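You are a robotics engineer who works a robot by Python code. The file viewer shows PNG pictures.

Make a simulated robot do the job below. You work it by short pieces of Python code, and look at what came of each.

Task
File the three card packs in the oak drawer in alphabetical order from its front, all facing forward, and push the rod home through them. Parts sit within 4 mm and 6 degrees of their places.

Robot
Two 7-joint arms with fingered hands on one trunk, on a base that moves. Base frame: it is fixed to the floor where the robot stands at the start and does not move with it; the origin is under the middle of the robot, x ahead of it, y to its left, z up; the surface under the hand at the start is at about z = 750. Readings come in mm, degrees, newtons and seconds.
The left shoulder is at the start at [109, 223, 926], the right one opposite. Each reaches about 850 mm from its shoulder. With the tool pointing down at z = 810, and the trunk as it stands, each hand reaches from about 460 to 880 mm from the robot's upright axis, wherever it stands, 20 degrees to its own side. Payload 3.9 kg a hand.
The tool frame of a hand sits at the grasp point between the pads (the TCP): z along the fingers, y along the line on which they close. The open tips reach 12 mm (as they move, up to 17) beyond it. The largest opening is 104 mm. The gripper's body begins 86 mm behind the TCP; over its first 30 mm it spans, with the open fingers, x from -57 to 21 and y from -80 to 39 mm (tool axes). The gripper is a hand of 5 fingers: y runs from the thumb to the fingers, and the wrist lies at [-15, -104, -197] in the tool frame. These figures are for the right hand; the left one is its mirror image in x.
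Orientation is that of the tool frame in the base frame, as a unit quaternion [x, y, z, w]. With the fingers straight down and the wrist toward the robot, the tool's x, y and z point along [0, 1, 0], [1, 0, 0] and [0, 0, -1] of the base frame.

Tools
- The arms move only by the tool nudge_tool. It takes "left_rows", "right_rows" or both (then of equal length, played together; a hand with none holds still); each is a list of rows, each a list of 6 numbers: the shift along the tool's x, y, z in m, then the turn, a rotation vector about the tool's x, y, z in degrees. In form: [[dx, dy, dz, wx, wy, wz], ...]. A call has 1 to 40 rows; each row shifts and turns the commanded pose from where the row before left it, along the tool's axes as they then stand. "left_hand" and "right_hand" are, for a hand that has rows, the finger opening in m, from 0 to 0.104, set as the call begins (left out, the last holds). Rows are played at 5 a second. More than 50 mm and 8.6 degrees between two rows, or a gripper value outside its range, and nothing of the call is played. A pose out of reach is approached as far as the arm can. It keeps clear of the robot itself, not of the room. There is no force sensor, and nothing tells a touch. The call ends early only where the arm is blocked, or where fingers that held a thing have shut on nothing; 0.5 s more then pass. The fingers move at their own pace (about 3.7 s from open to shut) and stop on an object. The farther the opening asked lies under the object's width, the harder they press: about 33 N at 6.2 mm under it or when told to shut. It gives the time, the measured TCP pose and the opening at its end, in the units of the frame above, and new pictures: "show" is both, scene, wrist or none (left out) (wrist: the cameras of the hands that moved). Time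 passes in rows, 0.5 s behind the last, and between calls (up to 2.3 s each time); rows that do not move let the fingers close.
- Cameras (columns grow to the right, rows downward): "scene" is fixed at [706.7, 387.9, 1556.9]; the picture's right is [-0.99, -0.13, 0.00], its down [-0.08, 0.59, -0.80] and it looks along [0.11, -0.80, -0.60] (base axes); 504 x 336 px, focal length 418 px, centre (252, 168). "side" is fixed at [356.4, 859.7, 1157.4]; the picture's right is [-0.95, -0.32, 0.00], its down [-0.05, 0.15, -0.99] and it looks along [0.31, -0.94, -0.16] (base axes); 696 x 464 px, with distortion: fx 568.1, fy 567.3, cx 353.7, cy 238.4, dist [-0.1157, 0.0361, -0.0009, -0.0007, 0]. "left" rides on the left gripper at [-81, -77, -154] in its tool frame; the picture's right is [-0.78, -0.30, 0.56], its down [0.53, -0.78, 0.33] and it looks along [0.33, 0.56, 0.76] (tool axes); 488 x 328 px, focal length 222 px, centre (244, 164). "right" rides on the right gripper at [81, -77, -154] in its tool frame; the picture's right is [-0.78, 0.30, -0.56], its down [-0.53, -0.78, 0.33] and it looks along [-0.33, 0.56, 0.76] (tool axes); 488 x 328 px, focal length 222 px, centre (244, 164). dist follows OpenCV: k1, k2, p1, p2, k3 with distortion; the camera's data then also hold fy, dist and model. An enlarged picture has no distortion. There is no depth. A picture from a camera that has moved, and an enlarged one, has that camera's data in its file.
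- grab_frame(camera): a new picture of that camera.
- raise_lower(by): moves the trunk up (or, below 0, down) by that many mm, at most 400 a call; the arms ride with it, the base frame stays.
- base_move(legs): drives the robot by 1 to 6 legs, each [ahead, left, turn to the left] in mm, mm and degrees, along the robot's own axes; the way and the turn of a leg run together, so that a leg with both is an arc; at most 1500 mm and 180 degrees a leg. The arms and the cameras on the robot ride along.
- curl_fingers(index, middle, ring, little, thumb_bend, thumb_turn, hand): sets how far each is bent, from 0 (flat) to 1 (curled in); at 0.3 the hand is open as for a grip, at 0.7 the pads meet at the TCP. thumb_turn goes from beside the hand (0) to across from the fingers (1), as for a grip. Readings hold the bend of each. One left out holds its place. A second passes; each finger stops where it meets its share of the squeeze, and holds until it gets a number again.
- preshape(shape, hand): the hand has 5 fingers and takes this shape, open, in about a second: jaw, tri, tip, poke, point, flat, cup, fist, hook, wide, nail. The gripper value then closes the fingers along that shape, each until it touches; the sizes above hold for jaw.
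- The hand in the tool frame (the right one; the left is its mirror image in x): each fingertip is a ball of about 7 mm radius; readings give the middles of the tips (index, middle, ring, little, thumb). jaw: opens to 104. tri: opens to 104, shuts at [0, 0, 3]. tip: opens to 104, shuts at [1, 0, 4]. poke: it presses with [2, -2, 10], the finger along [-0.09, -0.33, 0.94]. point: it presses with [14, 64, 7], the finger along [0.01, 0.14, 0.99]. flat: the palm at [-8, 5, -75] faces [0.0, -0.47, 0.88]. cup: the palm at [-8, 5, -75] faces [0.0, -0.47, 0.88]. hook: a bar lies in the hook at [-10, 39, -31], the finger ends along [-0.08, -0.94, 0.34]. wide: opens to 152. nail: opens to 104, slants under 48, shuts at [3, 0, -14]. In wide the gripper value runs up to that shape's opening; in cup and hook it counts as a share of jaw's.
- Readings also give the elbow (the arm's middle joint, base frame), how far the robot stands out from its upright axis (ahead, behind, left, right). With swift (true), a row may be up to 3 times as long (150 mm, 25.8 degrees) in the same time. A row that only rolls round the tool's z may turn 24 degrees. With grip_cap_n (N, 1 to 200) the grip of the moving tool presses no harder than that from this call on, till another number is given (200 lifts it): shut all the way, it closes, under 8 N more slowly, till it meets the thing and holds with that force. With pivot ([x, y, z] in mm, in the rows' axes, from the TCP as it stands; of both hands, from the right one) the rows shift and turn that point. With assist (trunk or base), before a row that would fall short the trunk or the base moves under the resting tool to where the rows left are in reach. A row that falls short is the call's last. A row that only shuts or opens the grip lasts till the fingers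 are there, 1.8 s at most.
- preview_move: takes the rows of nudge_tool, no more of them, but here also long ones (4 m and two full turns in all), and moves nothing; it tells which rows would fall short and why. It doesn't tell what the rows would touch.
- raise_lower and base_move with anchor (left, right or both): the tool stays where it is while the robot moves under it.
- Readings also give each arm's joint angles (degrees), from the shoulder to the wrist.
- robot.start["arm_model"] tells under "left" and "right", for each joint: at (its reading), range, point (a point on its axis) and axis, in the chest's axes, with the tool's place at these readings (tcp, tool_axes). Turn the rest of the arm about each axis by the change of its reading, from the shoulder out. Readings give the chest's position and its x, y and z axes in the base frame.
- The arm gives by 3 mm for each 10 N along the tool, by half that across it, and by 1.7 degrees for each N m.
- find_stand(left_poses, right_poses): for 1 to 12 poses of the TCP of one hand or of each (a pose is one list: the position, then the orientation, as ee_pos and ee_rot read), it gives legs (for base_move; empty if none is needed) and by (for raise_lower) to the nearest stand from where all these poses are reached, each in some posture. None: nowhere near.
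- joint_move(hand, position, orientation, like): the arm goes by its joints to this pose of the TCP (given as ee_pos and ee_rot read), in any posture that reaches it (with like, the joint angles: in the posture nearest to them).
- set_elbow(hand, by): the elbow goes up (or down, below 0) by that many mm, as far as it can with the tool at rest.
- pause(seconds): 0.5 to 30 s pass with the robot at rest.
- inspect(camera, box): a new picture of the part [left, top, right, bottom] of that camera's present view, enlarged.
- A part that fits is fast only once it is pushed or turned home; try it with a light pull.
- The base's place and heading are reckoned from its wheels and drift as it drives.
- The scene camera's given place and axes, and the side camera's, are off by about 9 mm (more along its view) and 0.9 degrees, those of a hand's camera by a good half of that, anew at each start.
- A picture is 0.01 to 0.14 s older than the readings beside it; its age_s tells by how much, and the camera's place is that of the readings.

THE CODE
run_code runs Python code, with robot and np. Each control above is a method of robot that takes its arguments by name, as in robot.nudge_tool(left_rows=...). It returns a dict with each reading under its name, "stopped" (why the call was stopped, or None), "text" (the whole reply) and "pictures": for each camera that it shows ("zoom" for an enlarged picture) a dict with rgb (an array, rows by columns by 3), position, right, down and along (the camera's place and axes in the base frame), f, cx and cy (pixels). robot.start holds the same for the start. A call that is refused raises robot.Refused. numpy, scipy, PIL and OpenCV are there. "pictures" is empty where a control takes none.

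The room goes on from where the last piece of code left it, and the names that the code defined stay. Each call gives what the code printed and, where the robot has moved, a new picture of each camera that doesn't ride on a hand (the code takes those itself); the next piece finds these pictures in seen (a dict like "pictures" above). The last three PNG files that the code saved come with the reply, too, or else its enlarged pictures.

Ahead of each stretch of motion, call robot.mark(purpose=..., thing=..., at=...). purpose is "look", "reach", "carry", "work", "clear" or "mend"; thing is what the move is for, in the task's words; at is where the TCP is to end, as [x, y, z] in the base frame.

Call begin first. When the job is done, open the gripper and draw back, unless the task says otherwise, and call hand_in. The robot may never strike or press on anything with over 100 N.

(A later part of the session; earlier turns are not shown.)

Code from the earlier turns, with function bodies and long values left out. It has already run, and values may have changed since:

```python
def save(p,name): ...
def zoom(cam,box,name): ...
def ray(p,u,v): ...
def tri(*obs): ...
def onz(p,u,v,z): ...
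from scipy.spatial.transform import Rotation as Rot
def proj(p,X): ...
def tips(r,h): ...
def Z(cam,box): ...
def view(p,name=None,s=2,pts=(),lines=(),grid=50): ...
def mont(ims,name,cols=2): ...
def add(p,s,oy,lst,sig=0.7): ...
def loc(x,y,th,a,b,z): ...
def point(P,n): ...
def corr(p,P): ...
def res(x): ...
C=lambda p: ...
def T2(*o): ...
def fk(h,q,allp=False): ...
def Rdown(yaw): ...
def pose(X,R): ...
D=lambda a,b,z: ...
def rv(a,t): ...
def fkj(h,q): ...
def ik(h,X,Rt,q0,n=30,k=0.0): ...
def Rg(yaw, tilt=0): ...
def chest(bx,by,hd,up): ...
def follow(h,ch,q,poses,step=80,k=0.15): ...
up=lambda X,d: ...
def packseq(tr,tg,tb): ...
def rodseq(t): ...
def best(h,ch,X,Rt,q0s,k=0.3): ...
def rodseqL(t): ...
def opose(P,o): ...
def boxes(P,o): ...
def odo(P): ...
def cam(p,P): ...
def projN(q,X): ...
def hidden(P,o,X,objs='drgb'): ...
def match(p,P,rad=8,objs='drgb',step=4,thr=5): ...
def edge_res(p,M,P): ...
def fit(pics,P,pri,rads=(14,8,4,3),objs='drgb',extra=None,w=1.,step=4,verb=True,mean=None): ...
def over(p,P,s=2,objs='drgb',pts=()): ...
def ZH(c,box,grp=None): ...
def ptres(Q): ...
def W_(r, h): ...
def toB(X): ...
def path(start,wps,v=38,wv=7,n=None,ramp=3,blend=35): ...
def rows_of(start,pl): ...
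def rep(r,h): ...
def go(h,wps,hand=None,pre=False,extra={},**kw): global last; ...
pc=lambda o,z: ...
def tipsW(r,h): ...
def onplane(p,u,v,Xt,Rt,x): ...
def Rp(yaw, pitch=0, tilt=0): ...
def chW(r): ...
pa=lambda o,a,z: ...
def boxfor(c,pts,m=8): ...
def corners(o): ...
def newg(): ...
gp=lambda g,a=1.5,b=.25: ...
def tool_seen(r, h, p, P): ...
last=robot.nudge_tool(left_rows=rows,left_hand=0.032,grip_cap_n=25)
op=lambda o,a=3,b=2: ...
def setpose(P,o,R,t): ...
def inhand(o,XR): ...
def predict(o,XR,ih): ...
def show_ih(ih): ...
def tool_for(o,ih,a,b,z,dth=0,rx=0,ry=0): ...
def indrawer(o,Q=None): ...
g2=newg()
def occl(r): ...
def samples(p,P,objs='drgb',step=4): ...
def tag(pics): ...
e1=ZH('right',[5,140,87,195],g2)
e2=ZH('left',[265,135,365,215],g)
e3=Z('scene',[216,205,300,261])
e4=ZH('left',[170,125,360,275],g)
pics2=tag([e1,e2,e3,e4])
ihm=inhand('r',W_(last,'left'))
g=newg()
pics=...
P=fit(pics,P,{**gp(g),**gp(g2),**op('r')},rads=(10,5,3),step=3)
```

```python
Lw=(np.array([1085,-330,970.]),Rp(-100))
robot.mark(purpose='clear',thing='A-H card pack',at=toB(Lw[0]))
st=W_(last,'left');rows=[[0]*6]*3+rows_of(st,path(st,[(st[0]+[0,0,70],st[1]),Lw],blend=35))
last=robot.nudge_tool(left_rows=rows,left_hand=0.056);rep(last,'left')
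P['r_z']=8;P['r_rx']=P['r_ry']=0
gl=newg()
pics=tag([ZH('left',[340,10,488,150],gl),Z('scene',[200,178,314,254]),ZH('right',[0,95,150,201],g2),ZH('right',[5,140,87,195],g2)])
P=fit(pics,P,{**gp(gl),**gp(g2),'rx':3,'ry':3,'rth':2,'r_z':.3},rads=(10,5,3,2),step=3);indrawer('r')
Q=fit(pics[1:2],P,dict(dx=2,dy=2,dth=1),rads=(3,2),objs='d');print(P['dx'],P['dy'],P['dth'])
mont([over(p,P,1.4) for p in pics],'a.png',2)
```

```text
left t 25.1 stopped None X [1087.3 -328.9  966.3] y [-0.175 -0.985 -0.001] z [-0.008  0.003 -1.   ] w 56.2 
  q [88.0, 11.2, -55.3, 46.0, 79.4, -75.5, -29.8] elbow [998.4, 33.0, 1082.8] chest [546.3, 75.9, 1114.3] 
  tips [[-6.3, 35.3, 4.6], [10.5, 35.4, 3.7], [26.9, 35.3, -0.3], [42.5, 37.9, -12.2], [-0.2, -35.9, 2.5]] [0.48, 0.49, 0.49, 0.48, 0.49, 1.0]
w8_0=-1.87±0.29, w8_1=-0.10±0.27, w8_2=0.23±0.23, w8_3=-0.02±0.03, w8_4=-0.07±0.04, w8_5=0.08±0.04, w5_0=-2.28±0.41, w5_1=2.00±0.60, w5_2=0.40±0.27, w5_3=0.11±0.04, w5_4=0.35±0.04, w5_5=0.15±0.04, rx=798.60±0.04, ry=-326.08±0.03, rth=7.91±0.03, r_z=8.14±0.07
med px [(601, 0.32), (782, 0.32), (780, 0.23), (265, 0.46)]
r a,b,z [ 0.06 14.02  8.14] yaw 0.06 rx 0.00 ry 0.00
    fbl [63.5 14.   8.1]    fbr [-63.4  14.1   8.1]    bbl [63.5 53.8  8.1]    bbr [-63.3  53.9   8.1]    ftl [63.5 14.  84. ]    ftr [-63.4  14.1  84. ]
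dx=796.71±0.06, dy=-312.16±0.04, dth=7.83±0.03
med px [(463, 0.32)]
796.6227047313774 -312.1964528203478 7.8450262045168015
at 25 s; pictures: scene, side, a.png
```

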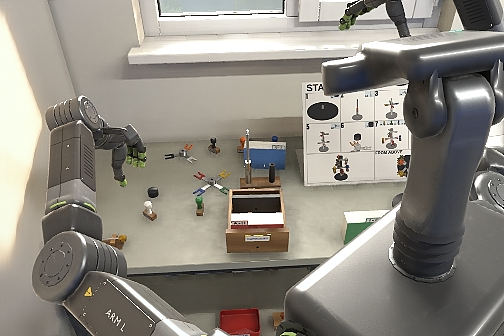

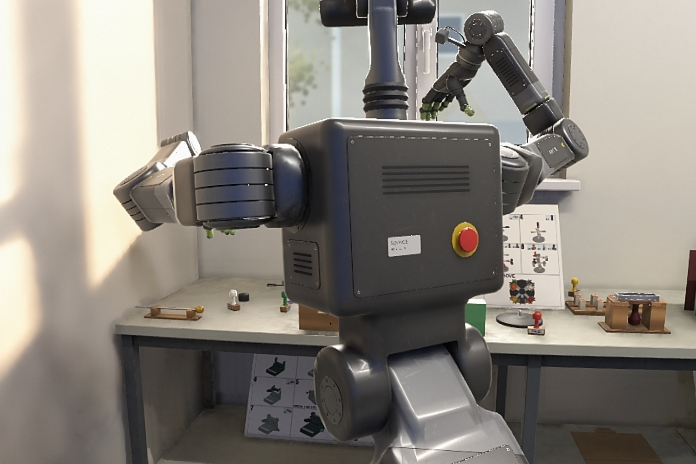

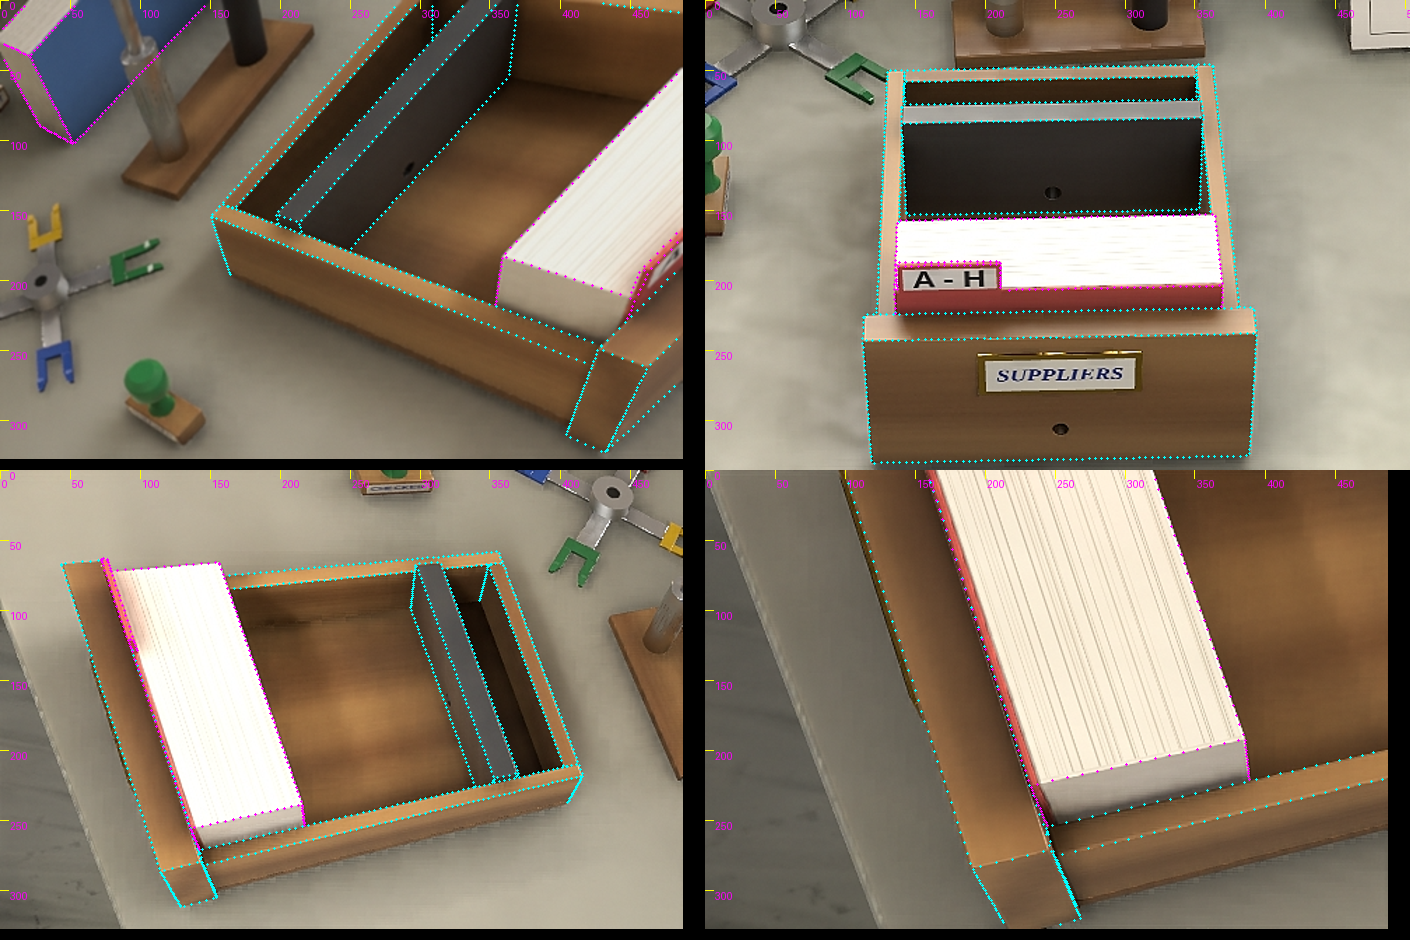

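```python
Rgp=Rp(P['gth']-90,15)
robot.mark(purpose='reach',thing='I-P card pack',at=toB(pa('g',3,830.5)))
go('right',[(pa('g',3,910)+[3,-5,0],Rgp),(pa('g',3,832),Rgp)],hand=0.066,blend=45)
g=newg()
a=ZH('right',[0,0,488,328],g);pics=tag([ZH('right',boxfor('right',corners('g')),g),ZH('right',boxfor('right',corners('d')),g)])
P=fit(pics,P,gp(g),rads=(10,5,3));Xs,Rs=tool_seen(last,'right',pics[0],P);Xm,Rm=W_(last,'right');print(Xs.round(1),(Xs-Xm).round(1),pa('g',3,830.5))
def tips_in(o,XR,r,h):
    R,t=opose(P,o);return (((XR[0]+np.array(r[h+'_fingertips'])@XR[1].T)-t)@R*[1,-1,1]).round(1).tolist()
print(tips_in('g',(Xs,Rs),last,'right'))
mont([over(a,P,2,pts=tipsW(last,'right')),over(pics[0],P,2,pts=tipsW(last,'right'))],'a.png',1)
```

```text
right t 29.1 stopped None X [ 527.8 -392.2  832.7] y [ 0.173 -0.95  -0.261] z [-0.046  0.256 -0.965] w 64.2 
  q [74.4, 95.6, -85.5, 141.0, 55.9, -77.1, 89.7] elbow [195.1, -349.7, 1119.5] chest [545.8, 76.4, 1114.1] 
  tips [[5.4, 40.0, 4.2], [-11.1, 40.1, 4.6], [-28.3, 40.7, -0.1], [-42.2, 40.1, -12.6], [0.1, -41.3, 2.7]] [0.45, 0.45, 0.45, 0.45, 0.46, 0.99]
w9_0=1.14±0.23, w9_1=1.24±0.20, w9_2=2.06±0.23, w9_3=0.10±0.05, w9_4=-0.06±0.08, w9_5=-0.18±0.08
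med px [(128, 0.38), (6, 0.31)]
[ 525.9 -393.   831.2] [-1.9 -0.8 -1.5] [ 526.84165298 -393.30705204  830.5       ]
[[7.7, 57.0, 67.7], [-8.8, 57.1, 67.2], [-26.0, 59.0, 71.6], [-39.9, 61.7, 83.8], [2.0, -21.1, 90.3]]
at 29 s; pictures: scene, side, a.png
```

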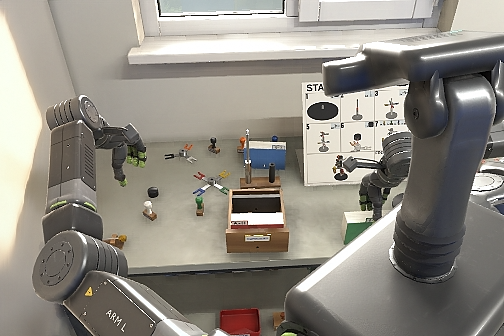

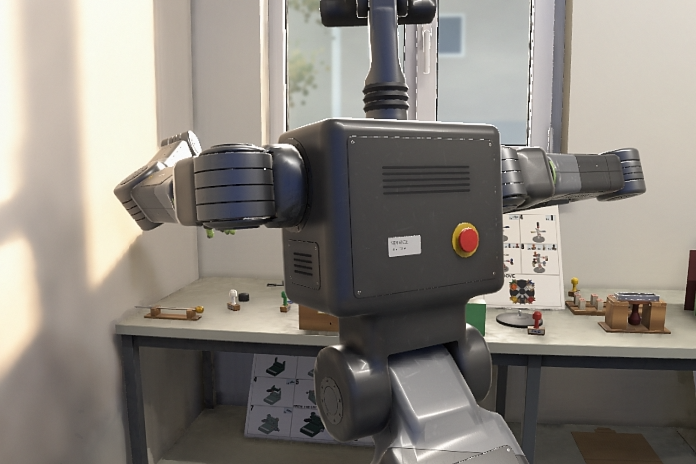

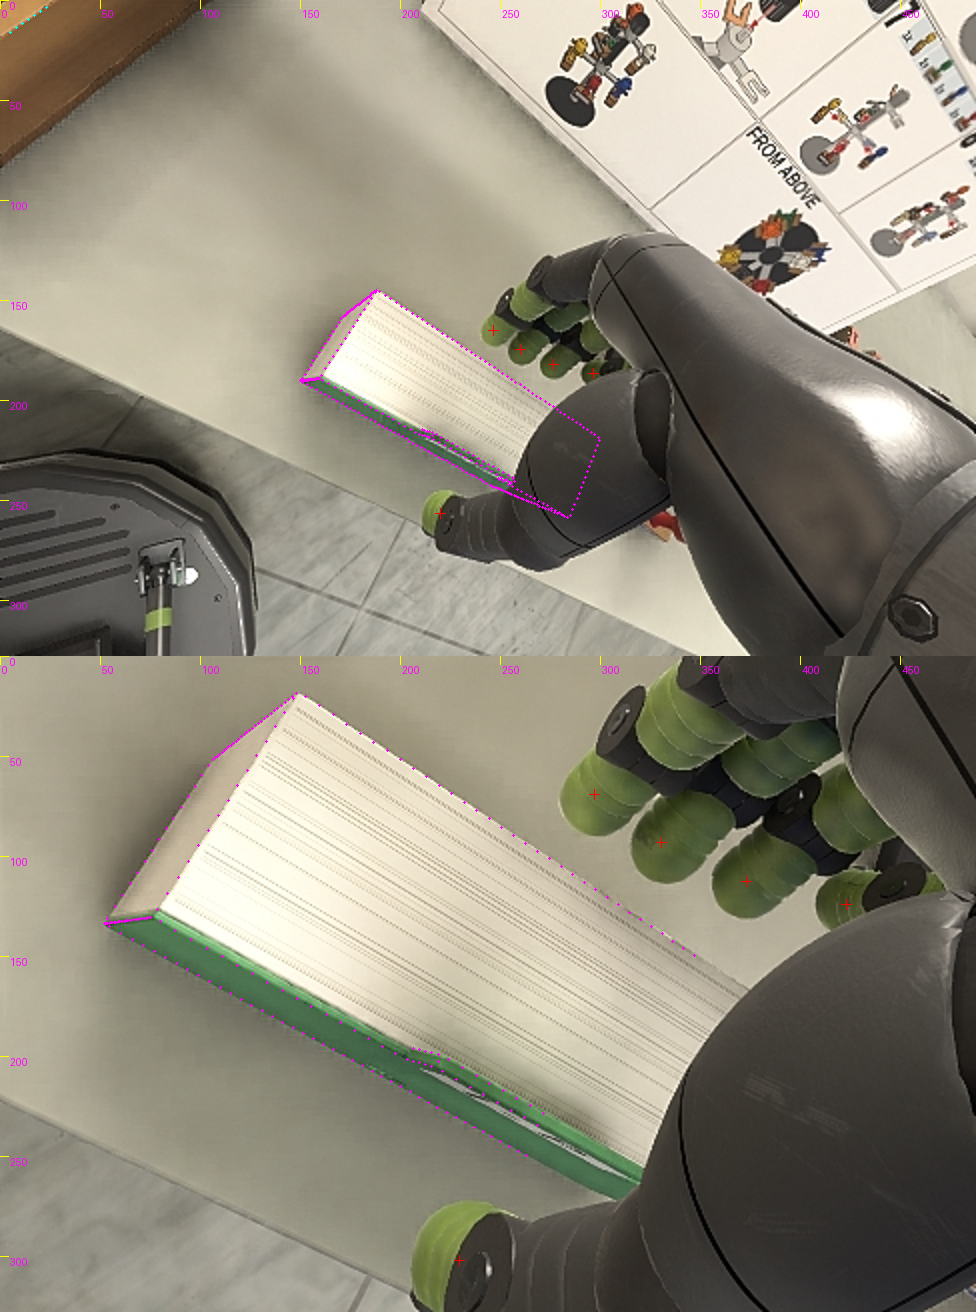

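```python
b=Z('scene',[325,180,409,236])
T=np.array(last['right_fingertips'])
over(b,P,2.5,pts=list(Xs+T@Rs.T)+list(Xm+T@Rm.T)).save('a.png')
print(projN(cam(b,P),Xs+T@Rs.T)*2.5,projN(cam(b,P),Xm+T@Rm.T)*2.5)
```

```text
[[578.56808998 430.81736693]
 [674.15142105 427.75236028]
 [775.23415702 396.40667089]
 [863.88152915 328.0631571 ]
 [768.47595927 661.72710501]] [[569.53541166 426.36422669]
 [665.35087767 423.50086784]
 [766.70098481 392.32466923]
 [855.55037361 324.05026987]
 [757.15417553 657.53254118]]
at 29 s; pictures: a.png
```

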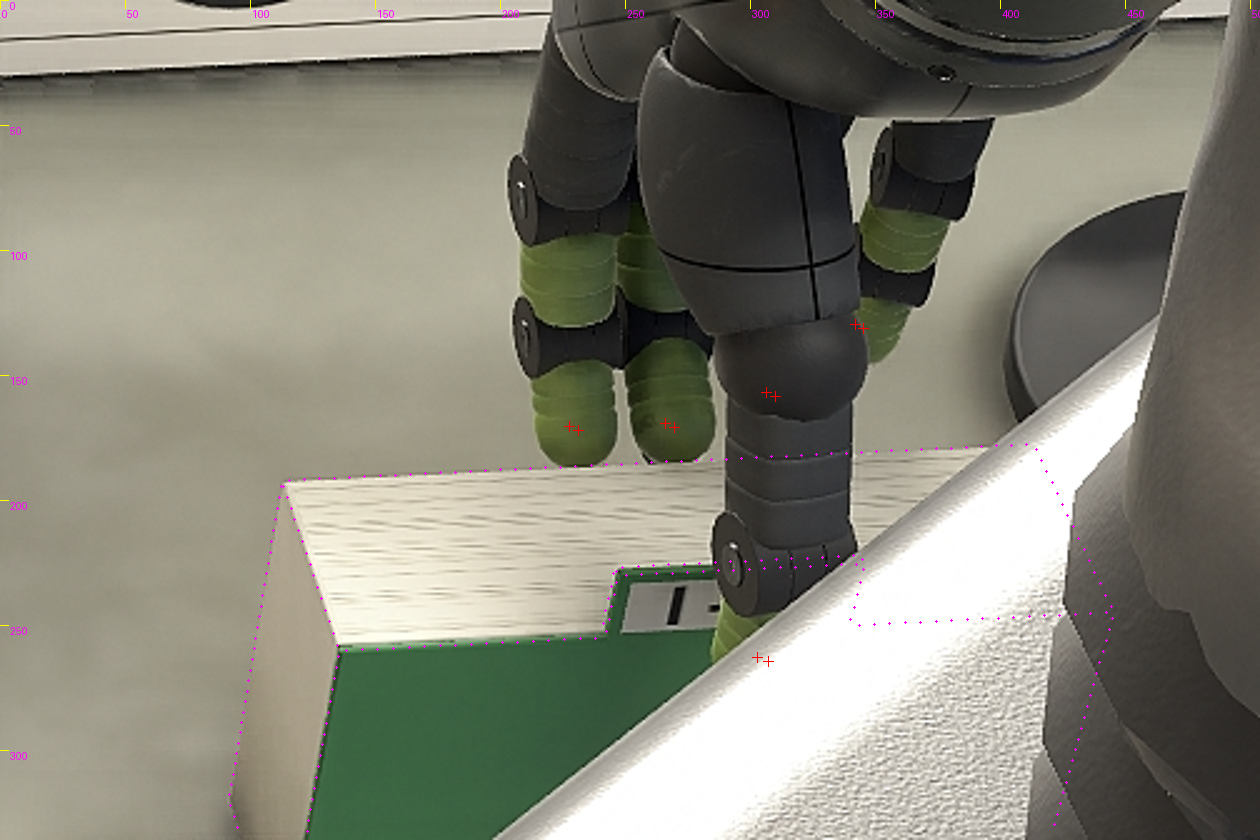

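```python
Rg_,_=opose(P,'g');d=Rg_@[0.5,-1.8,-2.3]
st=W_(last,'right');rows=rows_of(st,[(st[0]+d,st[1])])+[[0]*6]*7
last=robot.nudge_tool(right_rows=rows,right_hand=0.033,grip_cap_n=20);rep(last,'right')
g=newg()
pics=tag([ZH('right',[135,130,325,280],g),Z('scene',[325,180,409,236])])
P=fit(pics,P,{**gp(g,1,.15),**op('g',2,1.5)},rads=(10,5,3));XR=tool_seen(last,'right',pics[0],P);print(tips_in('g',XR,last,'right'));ih=inhand('g',XR);show_ih(ih)
mont([over(p,P,2,pts=tipsW(last,'right')) for p in pics],'a.png',1)
```

```text
right t 31.2 stopped None X [ 528.  -394.8  831.9] y [ 0.174 -0.951 -0.256] z [-0.042  0.253 -0.967] w 36.0 
  q [74.3, 95.5, -85.6, 140.7, 55.6, -76.7, 89.5] elbow [195.1, -349.7, 1119.5] chest [545.8, 76.4, 1114.1] 
  tips [[6.0, 26.4, 4.7], [-11.6, 26.1, 3.6], [-27.9, 26.6, -0.5], [-42.6, 23.7, -12.5], [-0.1, -25.4, 3.1]] [0.56, 0.55, 0.56, 0.59, 0.56, 1.0]
w10_0=1.21±0.40, w10_1=0.93±0.43, w10_2=0.73±0.79, w10_3=-0.01±0.11, w10_4=-0.05±0.11, w10_5=0.11±0.11, gx=520.99±0.14, gy=-372.32±0.69, g_z=1.22±0.62, gth=8.94±0.10, g_rx=0.91±0.13, g_ry=-0.10±0.08
med px [(104, 0.4), (87, 0.24)]
[[8.7, 46.3, 70.8], [-8.9, 46.7, 71.8], [-25.2, 48.5, 75.7], [-39.9, 48.9, 88.0], [1.4, -3.4, 84.8]]
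in hand: top centre [-2.1 -0.6  6. ] bottom centre [-2.3 17.7 79.7] long axis [ 1.     0.023 -0.002]
at 31 s; pictures: scene, side, a.png
```

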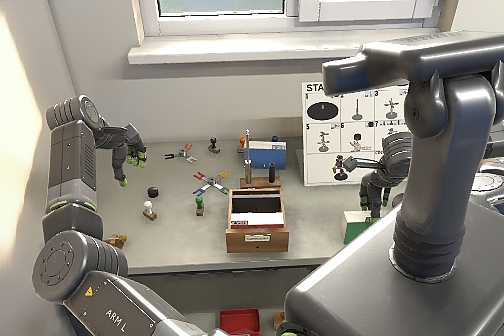

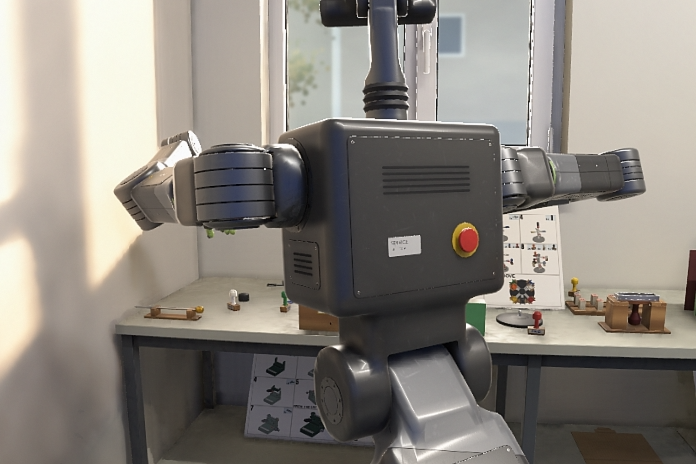

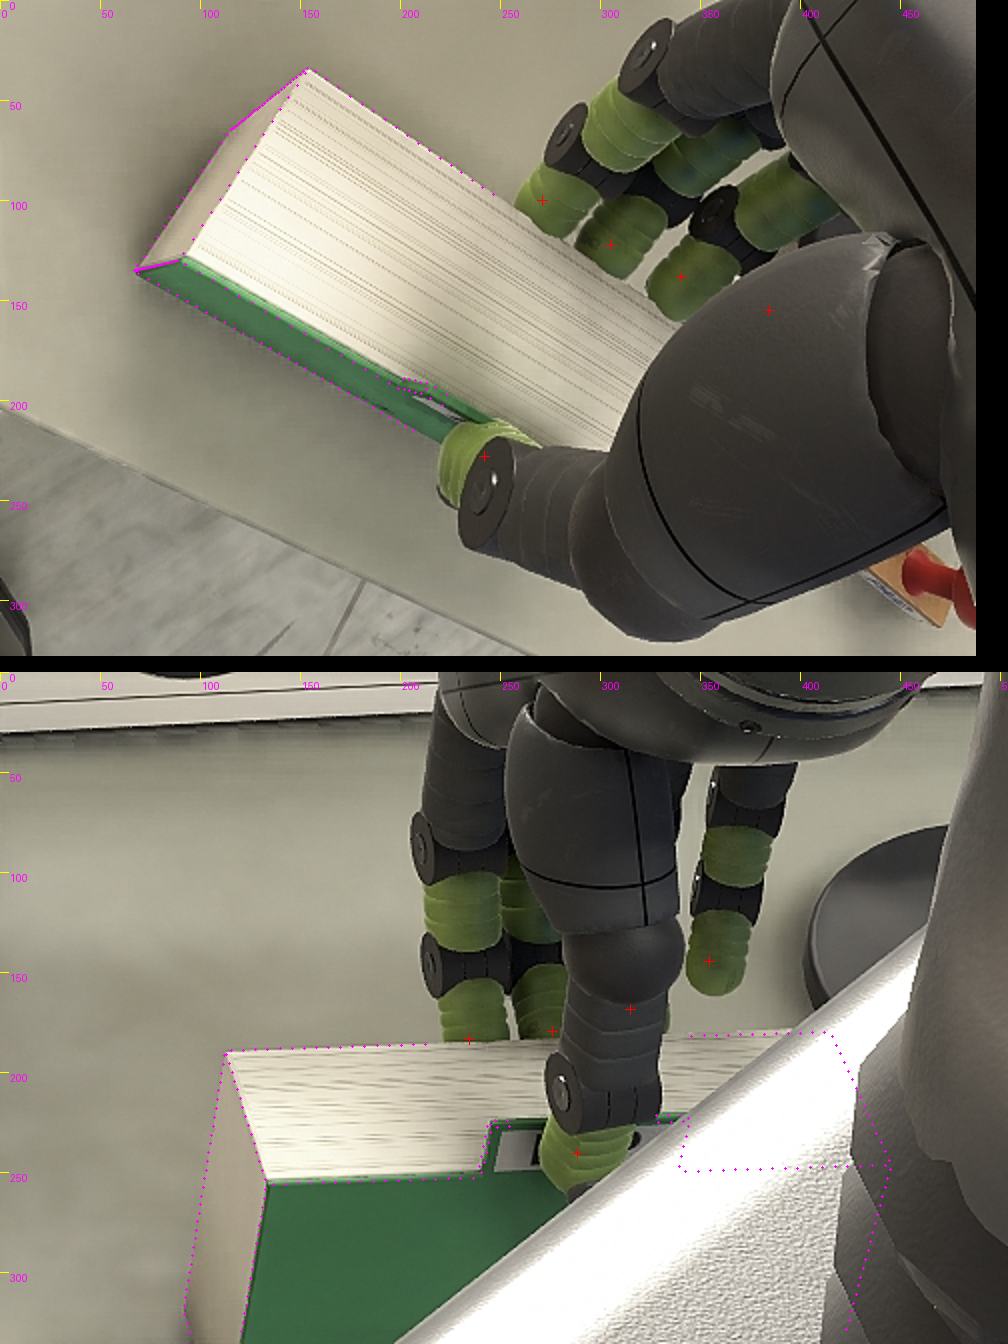

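```python
robot.mark(purpose='carry',thing='I-P card pack',at=toB(D(3,74,90)))
X,R=W_(last,'right');go('right',[(X+[4,0,15],R)],n=3,ramp=1)
predict('g',W_(last,'right'),ih)
g=newg();prev=pics
pics=tag([ZH('right',[135,130,325,280],g),Z('scene',[325,180,409,236])])
P=fit(pics,P,{**gp(g,1,.15),**op('g',2,1.5)},rads=(12,8,5,3));XR=tool_seen(last,'right',pics[0],P);print(tips_in('g',XR,last,'right'));ih=inhand('g',XR);show_ih(ih)
mont([over(p,P,2,pts=tipsW(last,'right')) for p in pics],'a.png',1)
```

```text
right t 32.2 stopped None X [ 532.  -396.8  848.3] y [ 0.172 -0.95  -0.262] z [-0.044  0.259 -0.965] w 36.3 
  q [75.9, 94.9, -83.1, 140.7, 58.9, -79.4, 88.6] elbow [196.5, -351.7, 1116.3] chest [545.9, 76.1, 1114.1] 
  tips [[6.0, 26.4, 4.7], [-10.8, 26.4, 3.6], [-28.4, 22.6, 0.1], [-42.6, 23.7, -12.5], [-0.1, -25.4, 3.1]] [0.55, 0.55, 0.59, 0.59, 0.56, 1.0]
w11_0=0.22±0.37, w11_1=1.35±0.40, w11_2=1.47±0.66, w11_3=-0.02±0.10, w11_4=0.16±0.10, w11_5=0.01±0.11, gx=532.93±0.11, gy=-369.11±0.54, g_z=16.02±0.48, gth=8.25±0.10, g_rx=3.86±0.12, g_ry=-5.35±0.07
med px [(108, 0.27), (108, 0.28)]
[[7.0, 46.1, 73.6], [-9.6, 46.9, 76.3], [-26.8, 44.4, 82.1], [-39.7, 48.5, 95.6], [0.4, -4.1, 86.0]]
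in hand: top centre [-0.3  0.2  8.2] bottom centre [ 7.  15.2 82.3] long axis [ 0.995  0.014 -0.1  ]
at 32 s; pictures: scene, side, a.png
```

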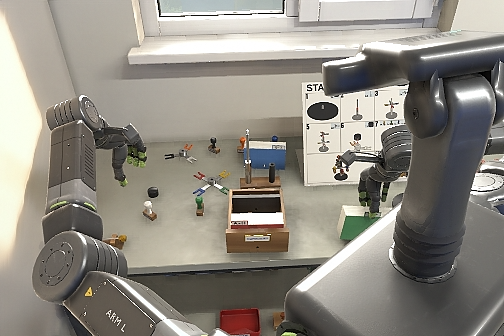

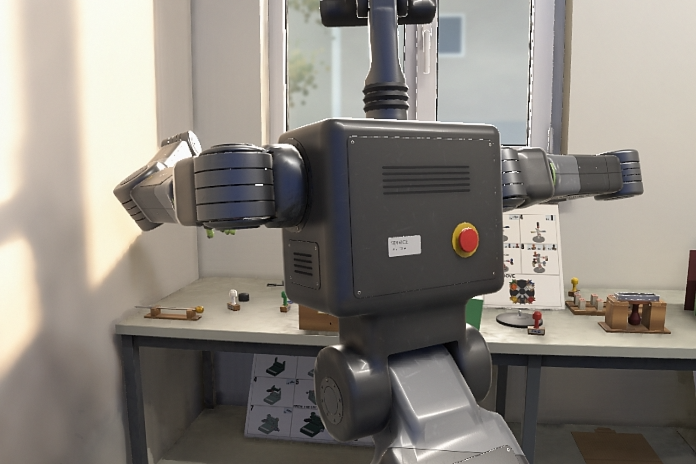

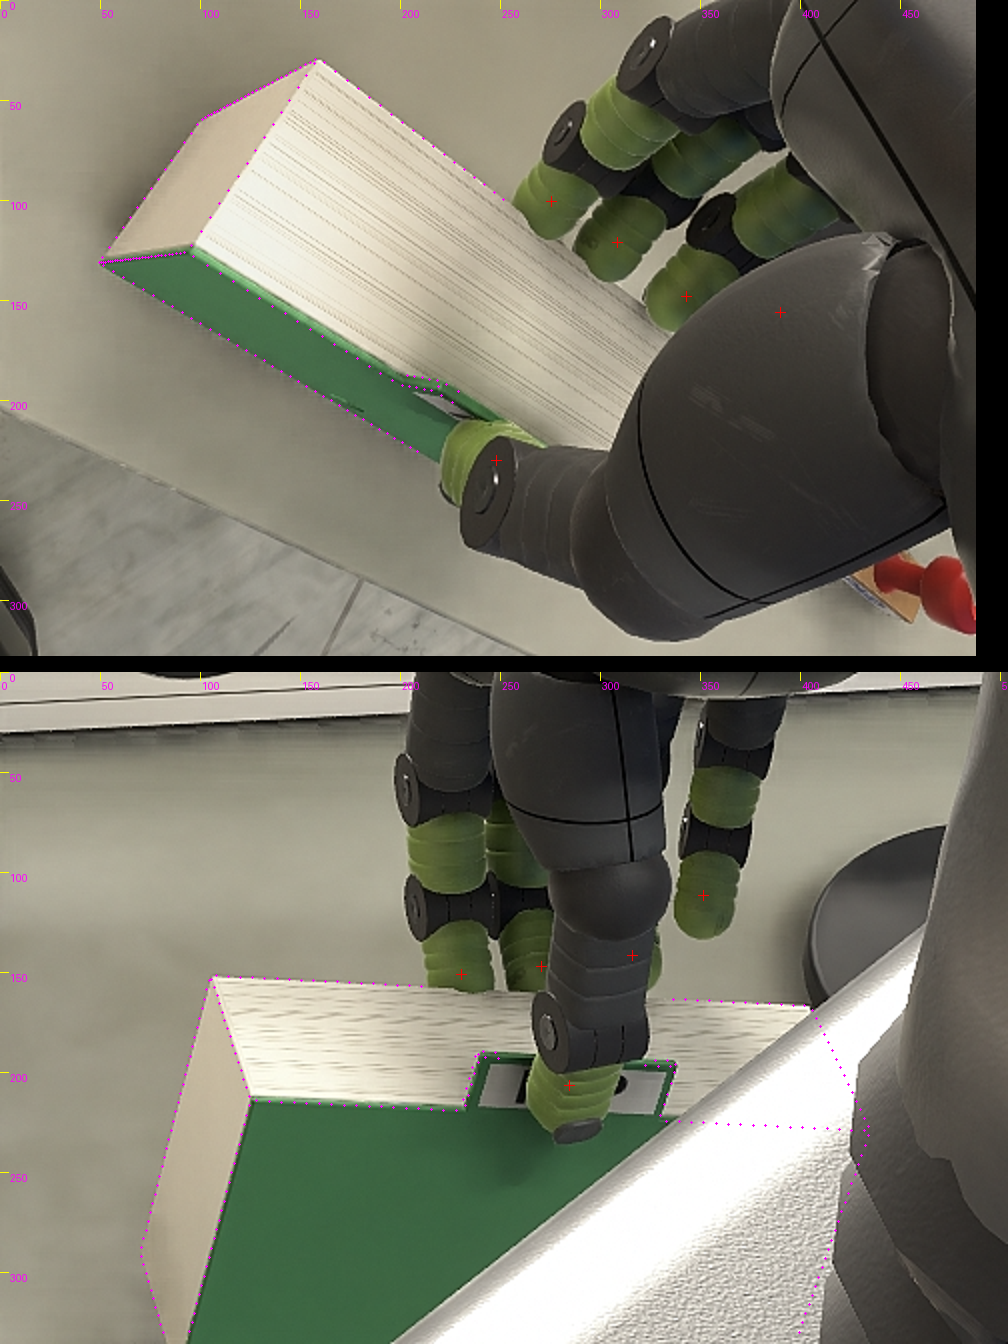

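```python
ihm=inhand('g',W_(last,'right'))
Ro=Rot.from_euler('z',8.5,degrees=True).as_matrix();Rt=Ro@ihm[0].T;tg=np.array([545,-398,P['zt']-.3])
robot.mark(purpose='mend',thing='I-P card pack',at=toB(tg-Rt@ihm[1]))
go('right',[(tg+[0,0,6]-Rt@ihm[1],Rt),(tg-Rt@ihm[1],Rt)],v=8,wv=2,ramp=2,blend=5)
predict('g',W_(last,'right'),ihm)
g=newg()
pics=tag([ZH('right',[135,130,325,280],g),Z('scene',[320,175,404,240]),ZH('right',[0,0,150,120],g)])
P=fit(pics,P,{**gp(g,1,.15),**op('g',2,1.5)},rads=(12,8,5,3));XR=tool_seen(last,'right',pics[0],P);print(tips_in('g',XR,last,'right'));ih=inhand('g',XR);show_ih(ih)
mont([over(p,P,2,pts=tipsW(last,'right')) for p in pics[:2]],'a.png',1)
```

```text
right t 34.1 stopped None X [ 551.6 -416.5  833.5] y [ 0.165 -0.966 -0.197] z [-0.125  0.178 -0.976] w 36.1 
  q [74.3, 86.2, -83.4, 136.7, 52.6, -86.4, 90.6] elbow [233.2, -382.2, 1098.0] chest [546.1, 76.3, 1114.2] 
  tips [[6.0, 26.4, 4.7], [-10.8, 25.9, 4.9], [-27.2, 22.9, -1.4], [-42.6, 23.7, -12.5], [-0.1, -25.4, 3.1]] [0.55, 0.55, 0.59, 0.59, 0.56, 1.0]
w12_0=1.49±0.37, w12_1=0.58±0.33, w12_2=0.69±0.26, w12_3=-0.02±0.09, w12_4=0.17±0.10, w12_5=0.09±0.09, gx=544.14±0.08, gy=-396.42±0.32, g_z=1.17±0.30, gth=8.27±0.09, g_rx=0.34±0.10, g_ry=0.19±0.08
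med px [(105, 0.34), (142, 0.32), (18, 0.23)]
[[8.3, 45.8, 73.7], [-8.5, 46.0, 75.2], [-24.3, 44.9, 83.4], [-38.5, 48.3, 95.5], [1.2, -4.5, 85.7]]
in hand: top centre [-1.4  0.4  8.1] bottom centre [ 5.5 14.8 82.4] long axis [ 0.995  0.022 -0.096]
at 34 s; pictures: scene, side, a.png
```

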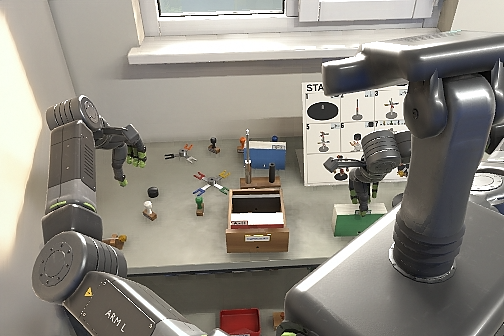

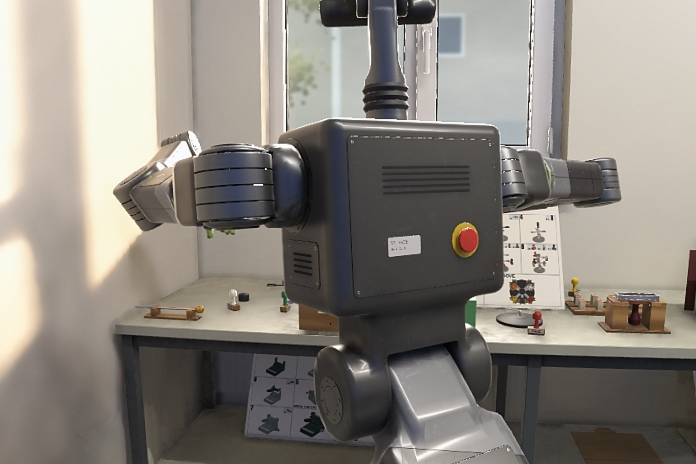

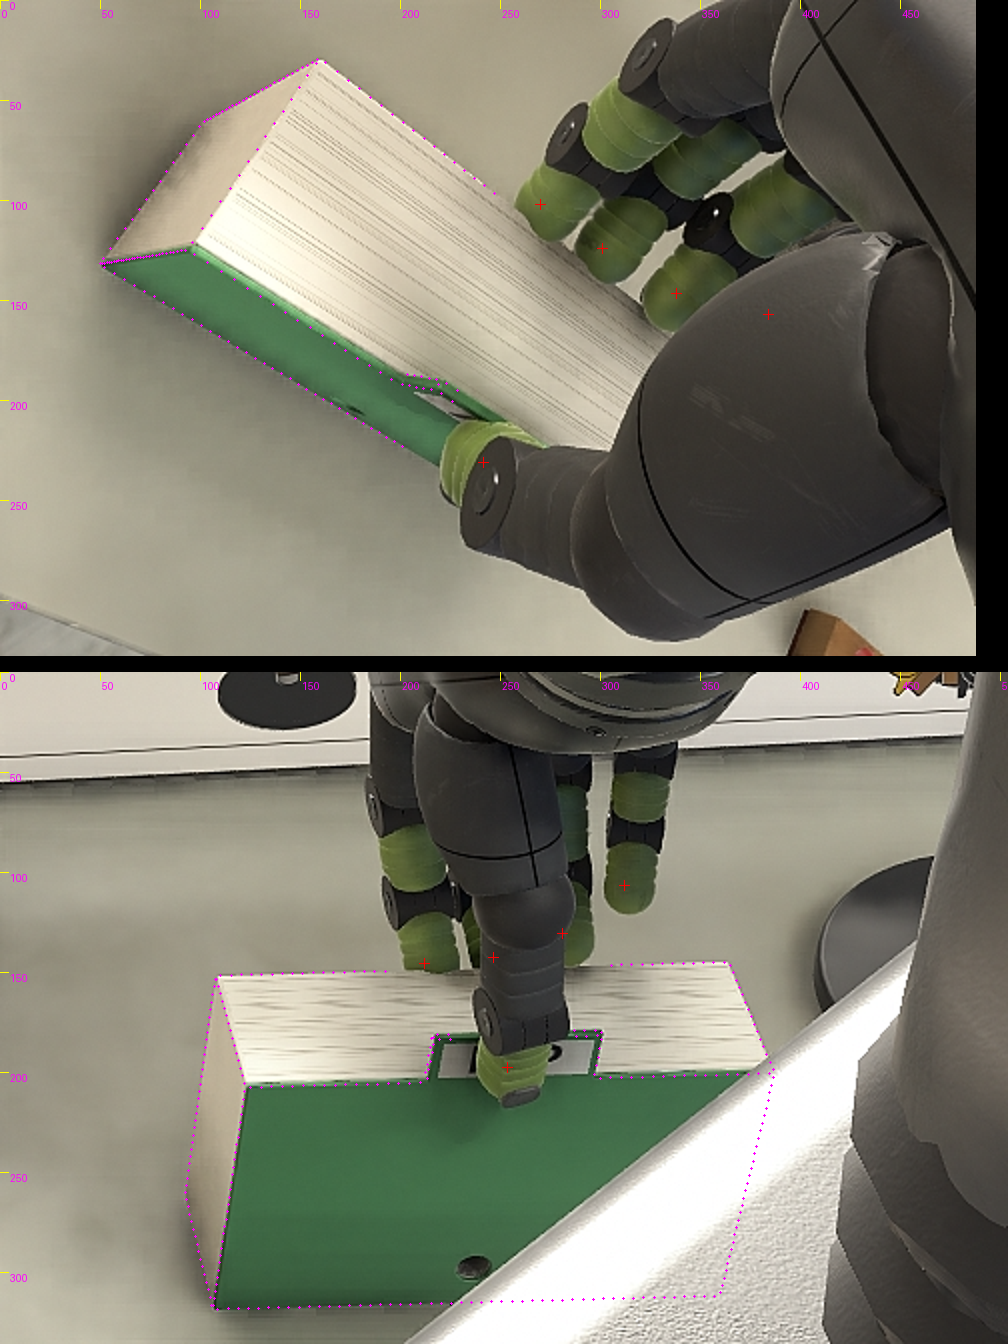

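```python
off=XR[0]-W_(last,'right')[0];print(off)
last=robot.preshape(shape='tri',hand='right');rep(last,'right')
P['g_z']=P['g_rx']=P['g_ry']=0
g=newg()
pics=tag([ZH('right',[135,130,325,280],g),Z('scene',[320,175,404,240]),ZH('right',[0,0,150,120],g)])
P=fit(pics,P,{**gp(g,1,.15),'gx':3,'gy':3,'gth':2},rads=(8,5,3));XR=tool_seen(last,'right',pics[0],P);print(tips_in('g',XR,last,'right'));off=XR[0]-W_(last,'right')[0];print(off)
mont([over(p,P,2,pts=tipsW(last,'right')) for p in pics[:2]],'a.png',1)
```

```text
[-1.93900522 -0.89523075  0.47249686]
right t 35.0 stopped None X [ 550.5 -417.8  833.4] y [ 0.165 -0.966 -0.197] z [-0.125  0.178 -0.976] w 94.4 
  q [74.1, 86.2, -83.4, 136.7, 52.5, -86.3, 90.7] elbow [236.7, -383.2, 1099.8] chest [546.1, 76.2, 1114.1] 
  tips [[8.8, 54.7, 4.3], [-8.6, 57.1, 4.5], [-24.5, -6.7, -53.2], [-37.1, -9.5, -56.3], [0.0, -55.9, 2.1]] [0.33, 0.32, 0.93, 0.93, 0.35, 0.98]
w13_0=2.36±0.25, w13_1=-0.28±0.21, w13_2=1.56±0.20, w13_3=-0.01±0.05, w13_4=0.10±0.08, w13_5=0.12±0.06, gx=544.44±0.05, gy=-396.81±0.08, gth=7.06±0.07
med px [(132, 0.3), (144, 0.27), (17, 0.32)]
[[11.8, 75.8, 68.8], [-5.4, 79.2, 69.8], [-18.0, 28.6, 140.0], [-30.4, 27.3, 144.8], [-1.4, -31.6, 93.4]]
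[-1.99753105 -2.2699101   0.20727889]
at 35 s; pictures: scene, side, a.png
```

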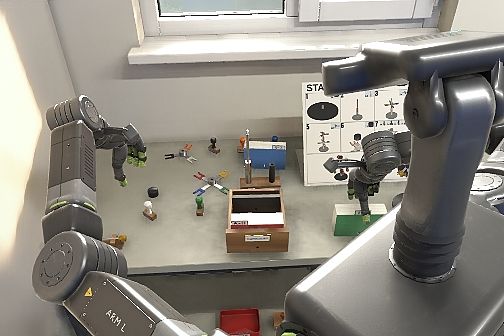

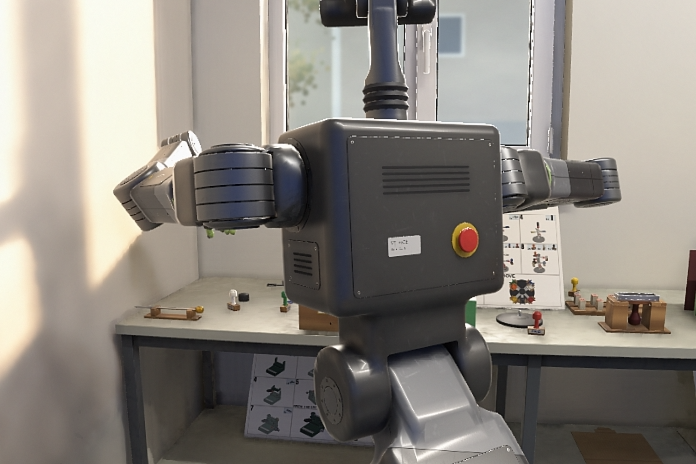

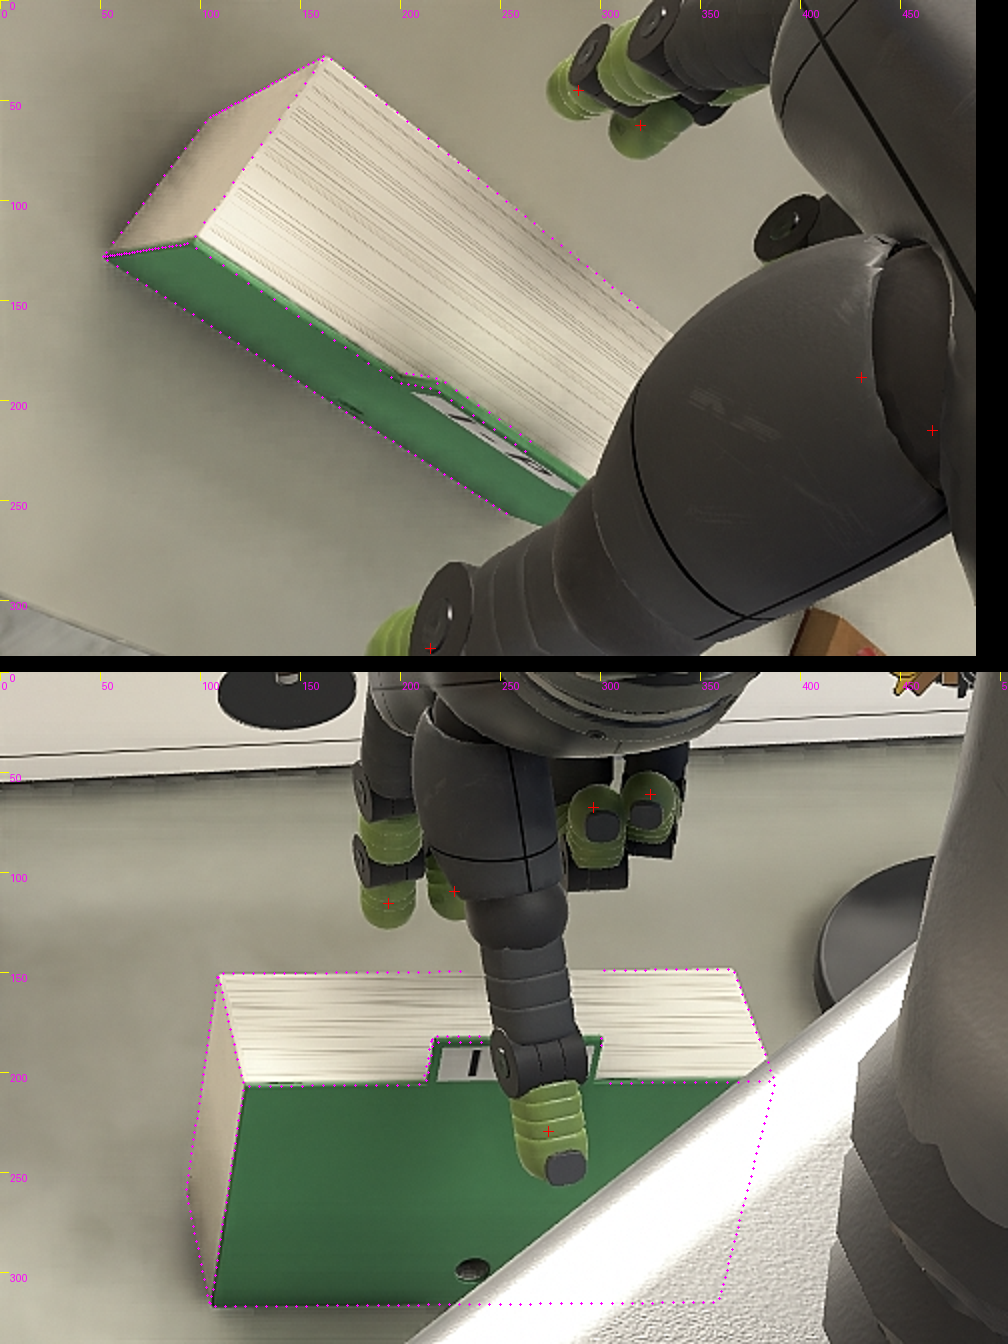

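```python
top=P['zt']+P['H']
st=W_(last,'right');tgt=pa('g',0,top+3.6)-off
rows=rows_of(st,path(st,[(tgt,Rp(P['gth']-90,15))],n=4,ramp=1))+[[0]*6]*9
last=robot.nudge_tool(right_rows=rows,right_hand=0.031,grip_cap_n=30);rep(last,'right')
g=newg()
pics=tag([ZH('right',[135,130,325,280],g),Z('scene',[320,175,404,240]),ZH('right',[0,0,150,120],g)])
P=fit(pics,P,{**gp(g,1,.15),**op('g',2,1.5)},rads=(10,5,3));XR=tool_seen(last,'right',pics[0],P);print(tips_in('g',XR,last,'right'));ih=inhand('g',XR);show_ih(ih)
mont([over(p,P,2,pts=tipsW(last,'right')) for p in pics[:2]],'a.png',1)
```

```text
right t 38.3 stopped None X [ 548.3 -414.7  827.2] y [ 0.113 -0.962 -0.251] z [-0.038  0.248 -0.968] w 33.0 
  q [73.3, 89.2, -83.3, 135.8, 55.8, -80.5, 93.0] elbow [223.0, -371.2, 1107.0] chest [545.9, 76.2, 1114.1] 
  tips [[9.6, 22.8, 4.1], [-7.4, 23.3, 3.9], [-24.4, -4.9, -65.2], [-37.0, -4.6, -70.3], [-0.1, -26.6, 2.8]] [0.57, 0.58, 1.0, 1.0, 0.55, 1.0]
w14_0=-1.86±0.51, w14_1=2.80±0.50, w14_2=1.26±0.30, w14_3=-0.21±0.09, w14_4=0.14±0.12, w14_5=-0.17±0.11, gx=542.85±0.11, gy=-394.29±0.59, g_z=-3.58±0.55, gth=7.36±0.10, g_rx=1.36±0.11, g_ry=-0.00±0.09
med px [(64, 0.41), (143, 0.44), (22, 0.37)]
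[[10.8, 37.3, 70.8], [-6.2, 37.7, 71.1], [-22.1, 26.0, 145.0], [-34.7, 27.3, 150.1], [1.7, -10.5, 83.5]]
in hand: top centre [-1.4  4.9  3.1] bottom centre [-0.5 22.4 77. ] long axis [ 1.    -0.012 -0.01 ]
at 38 s; pictures: scene, side, a.png
```

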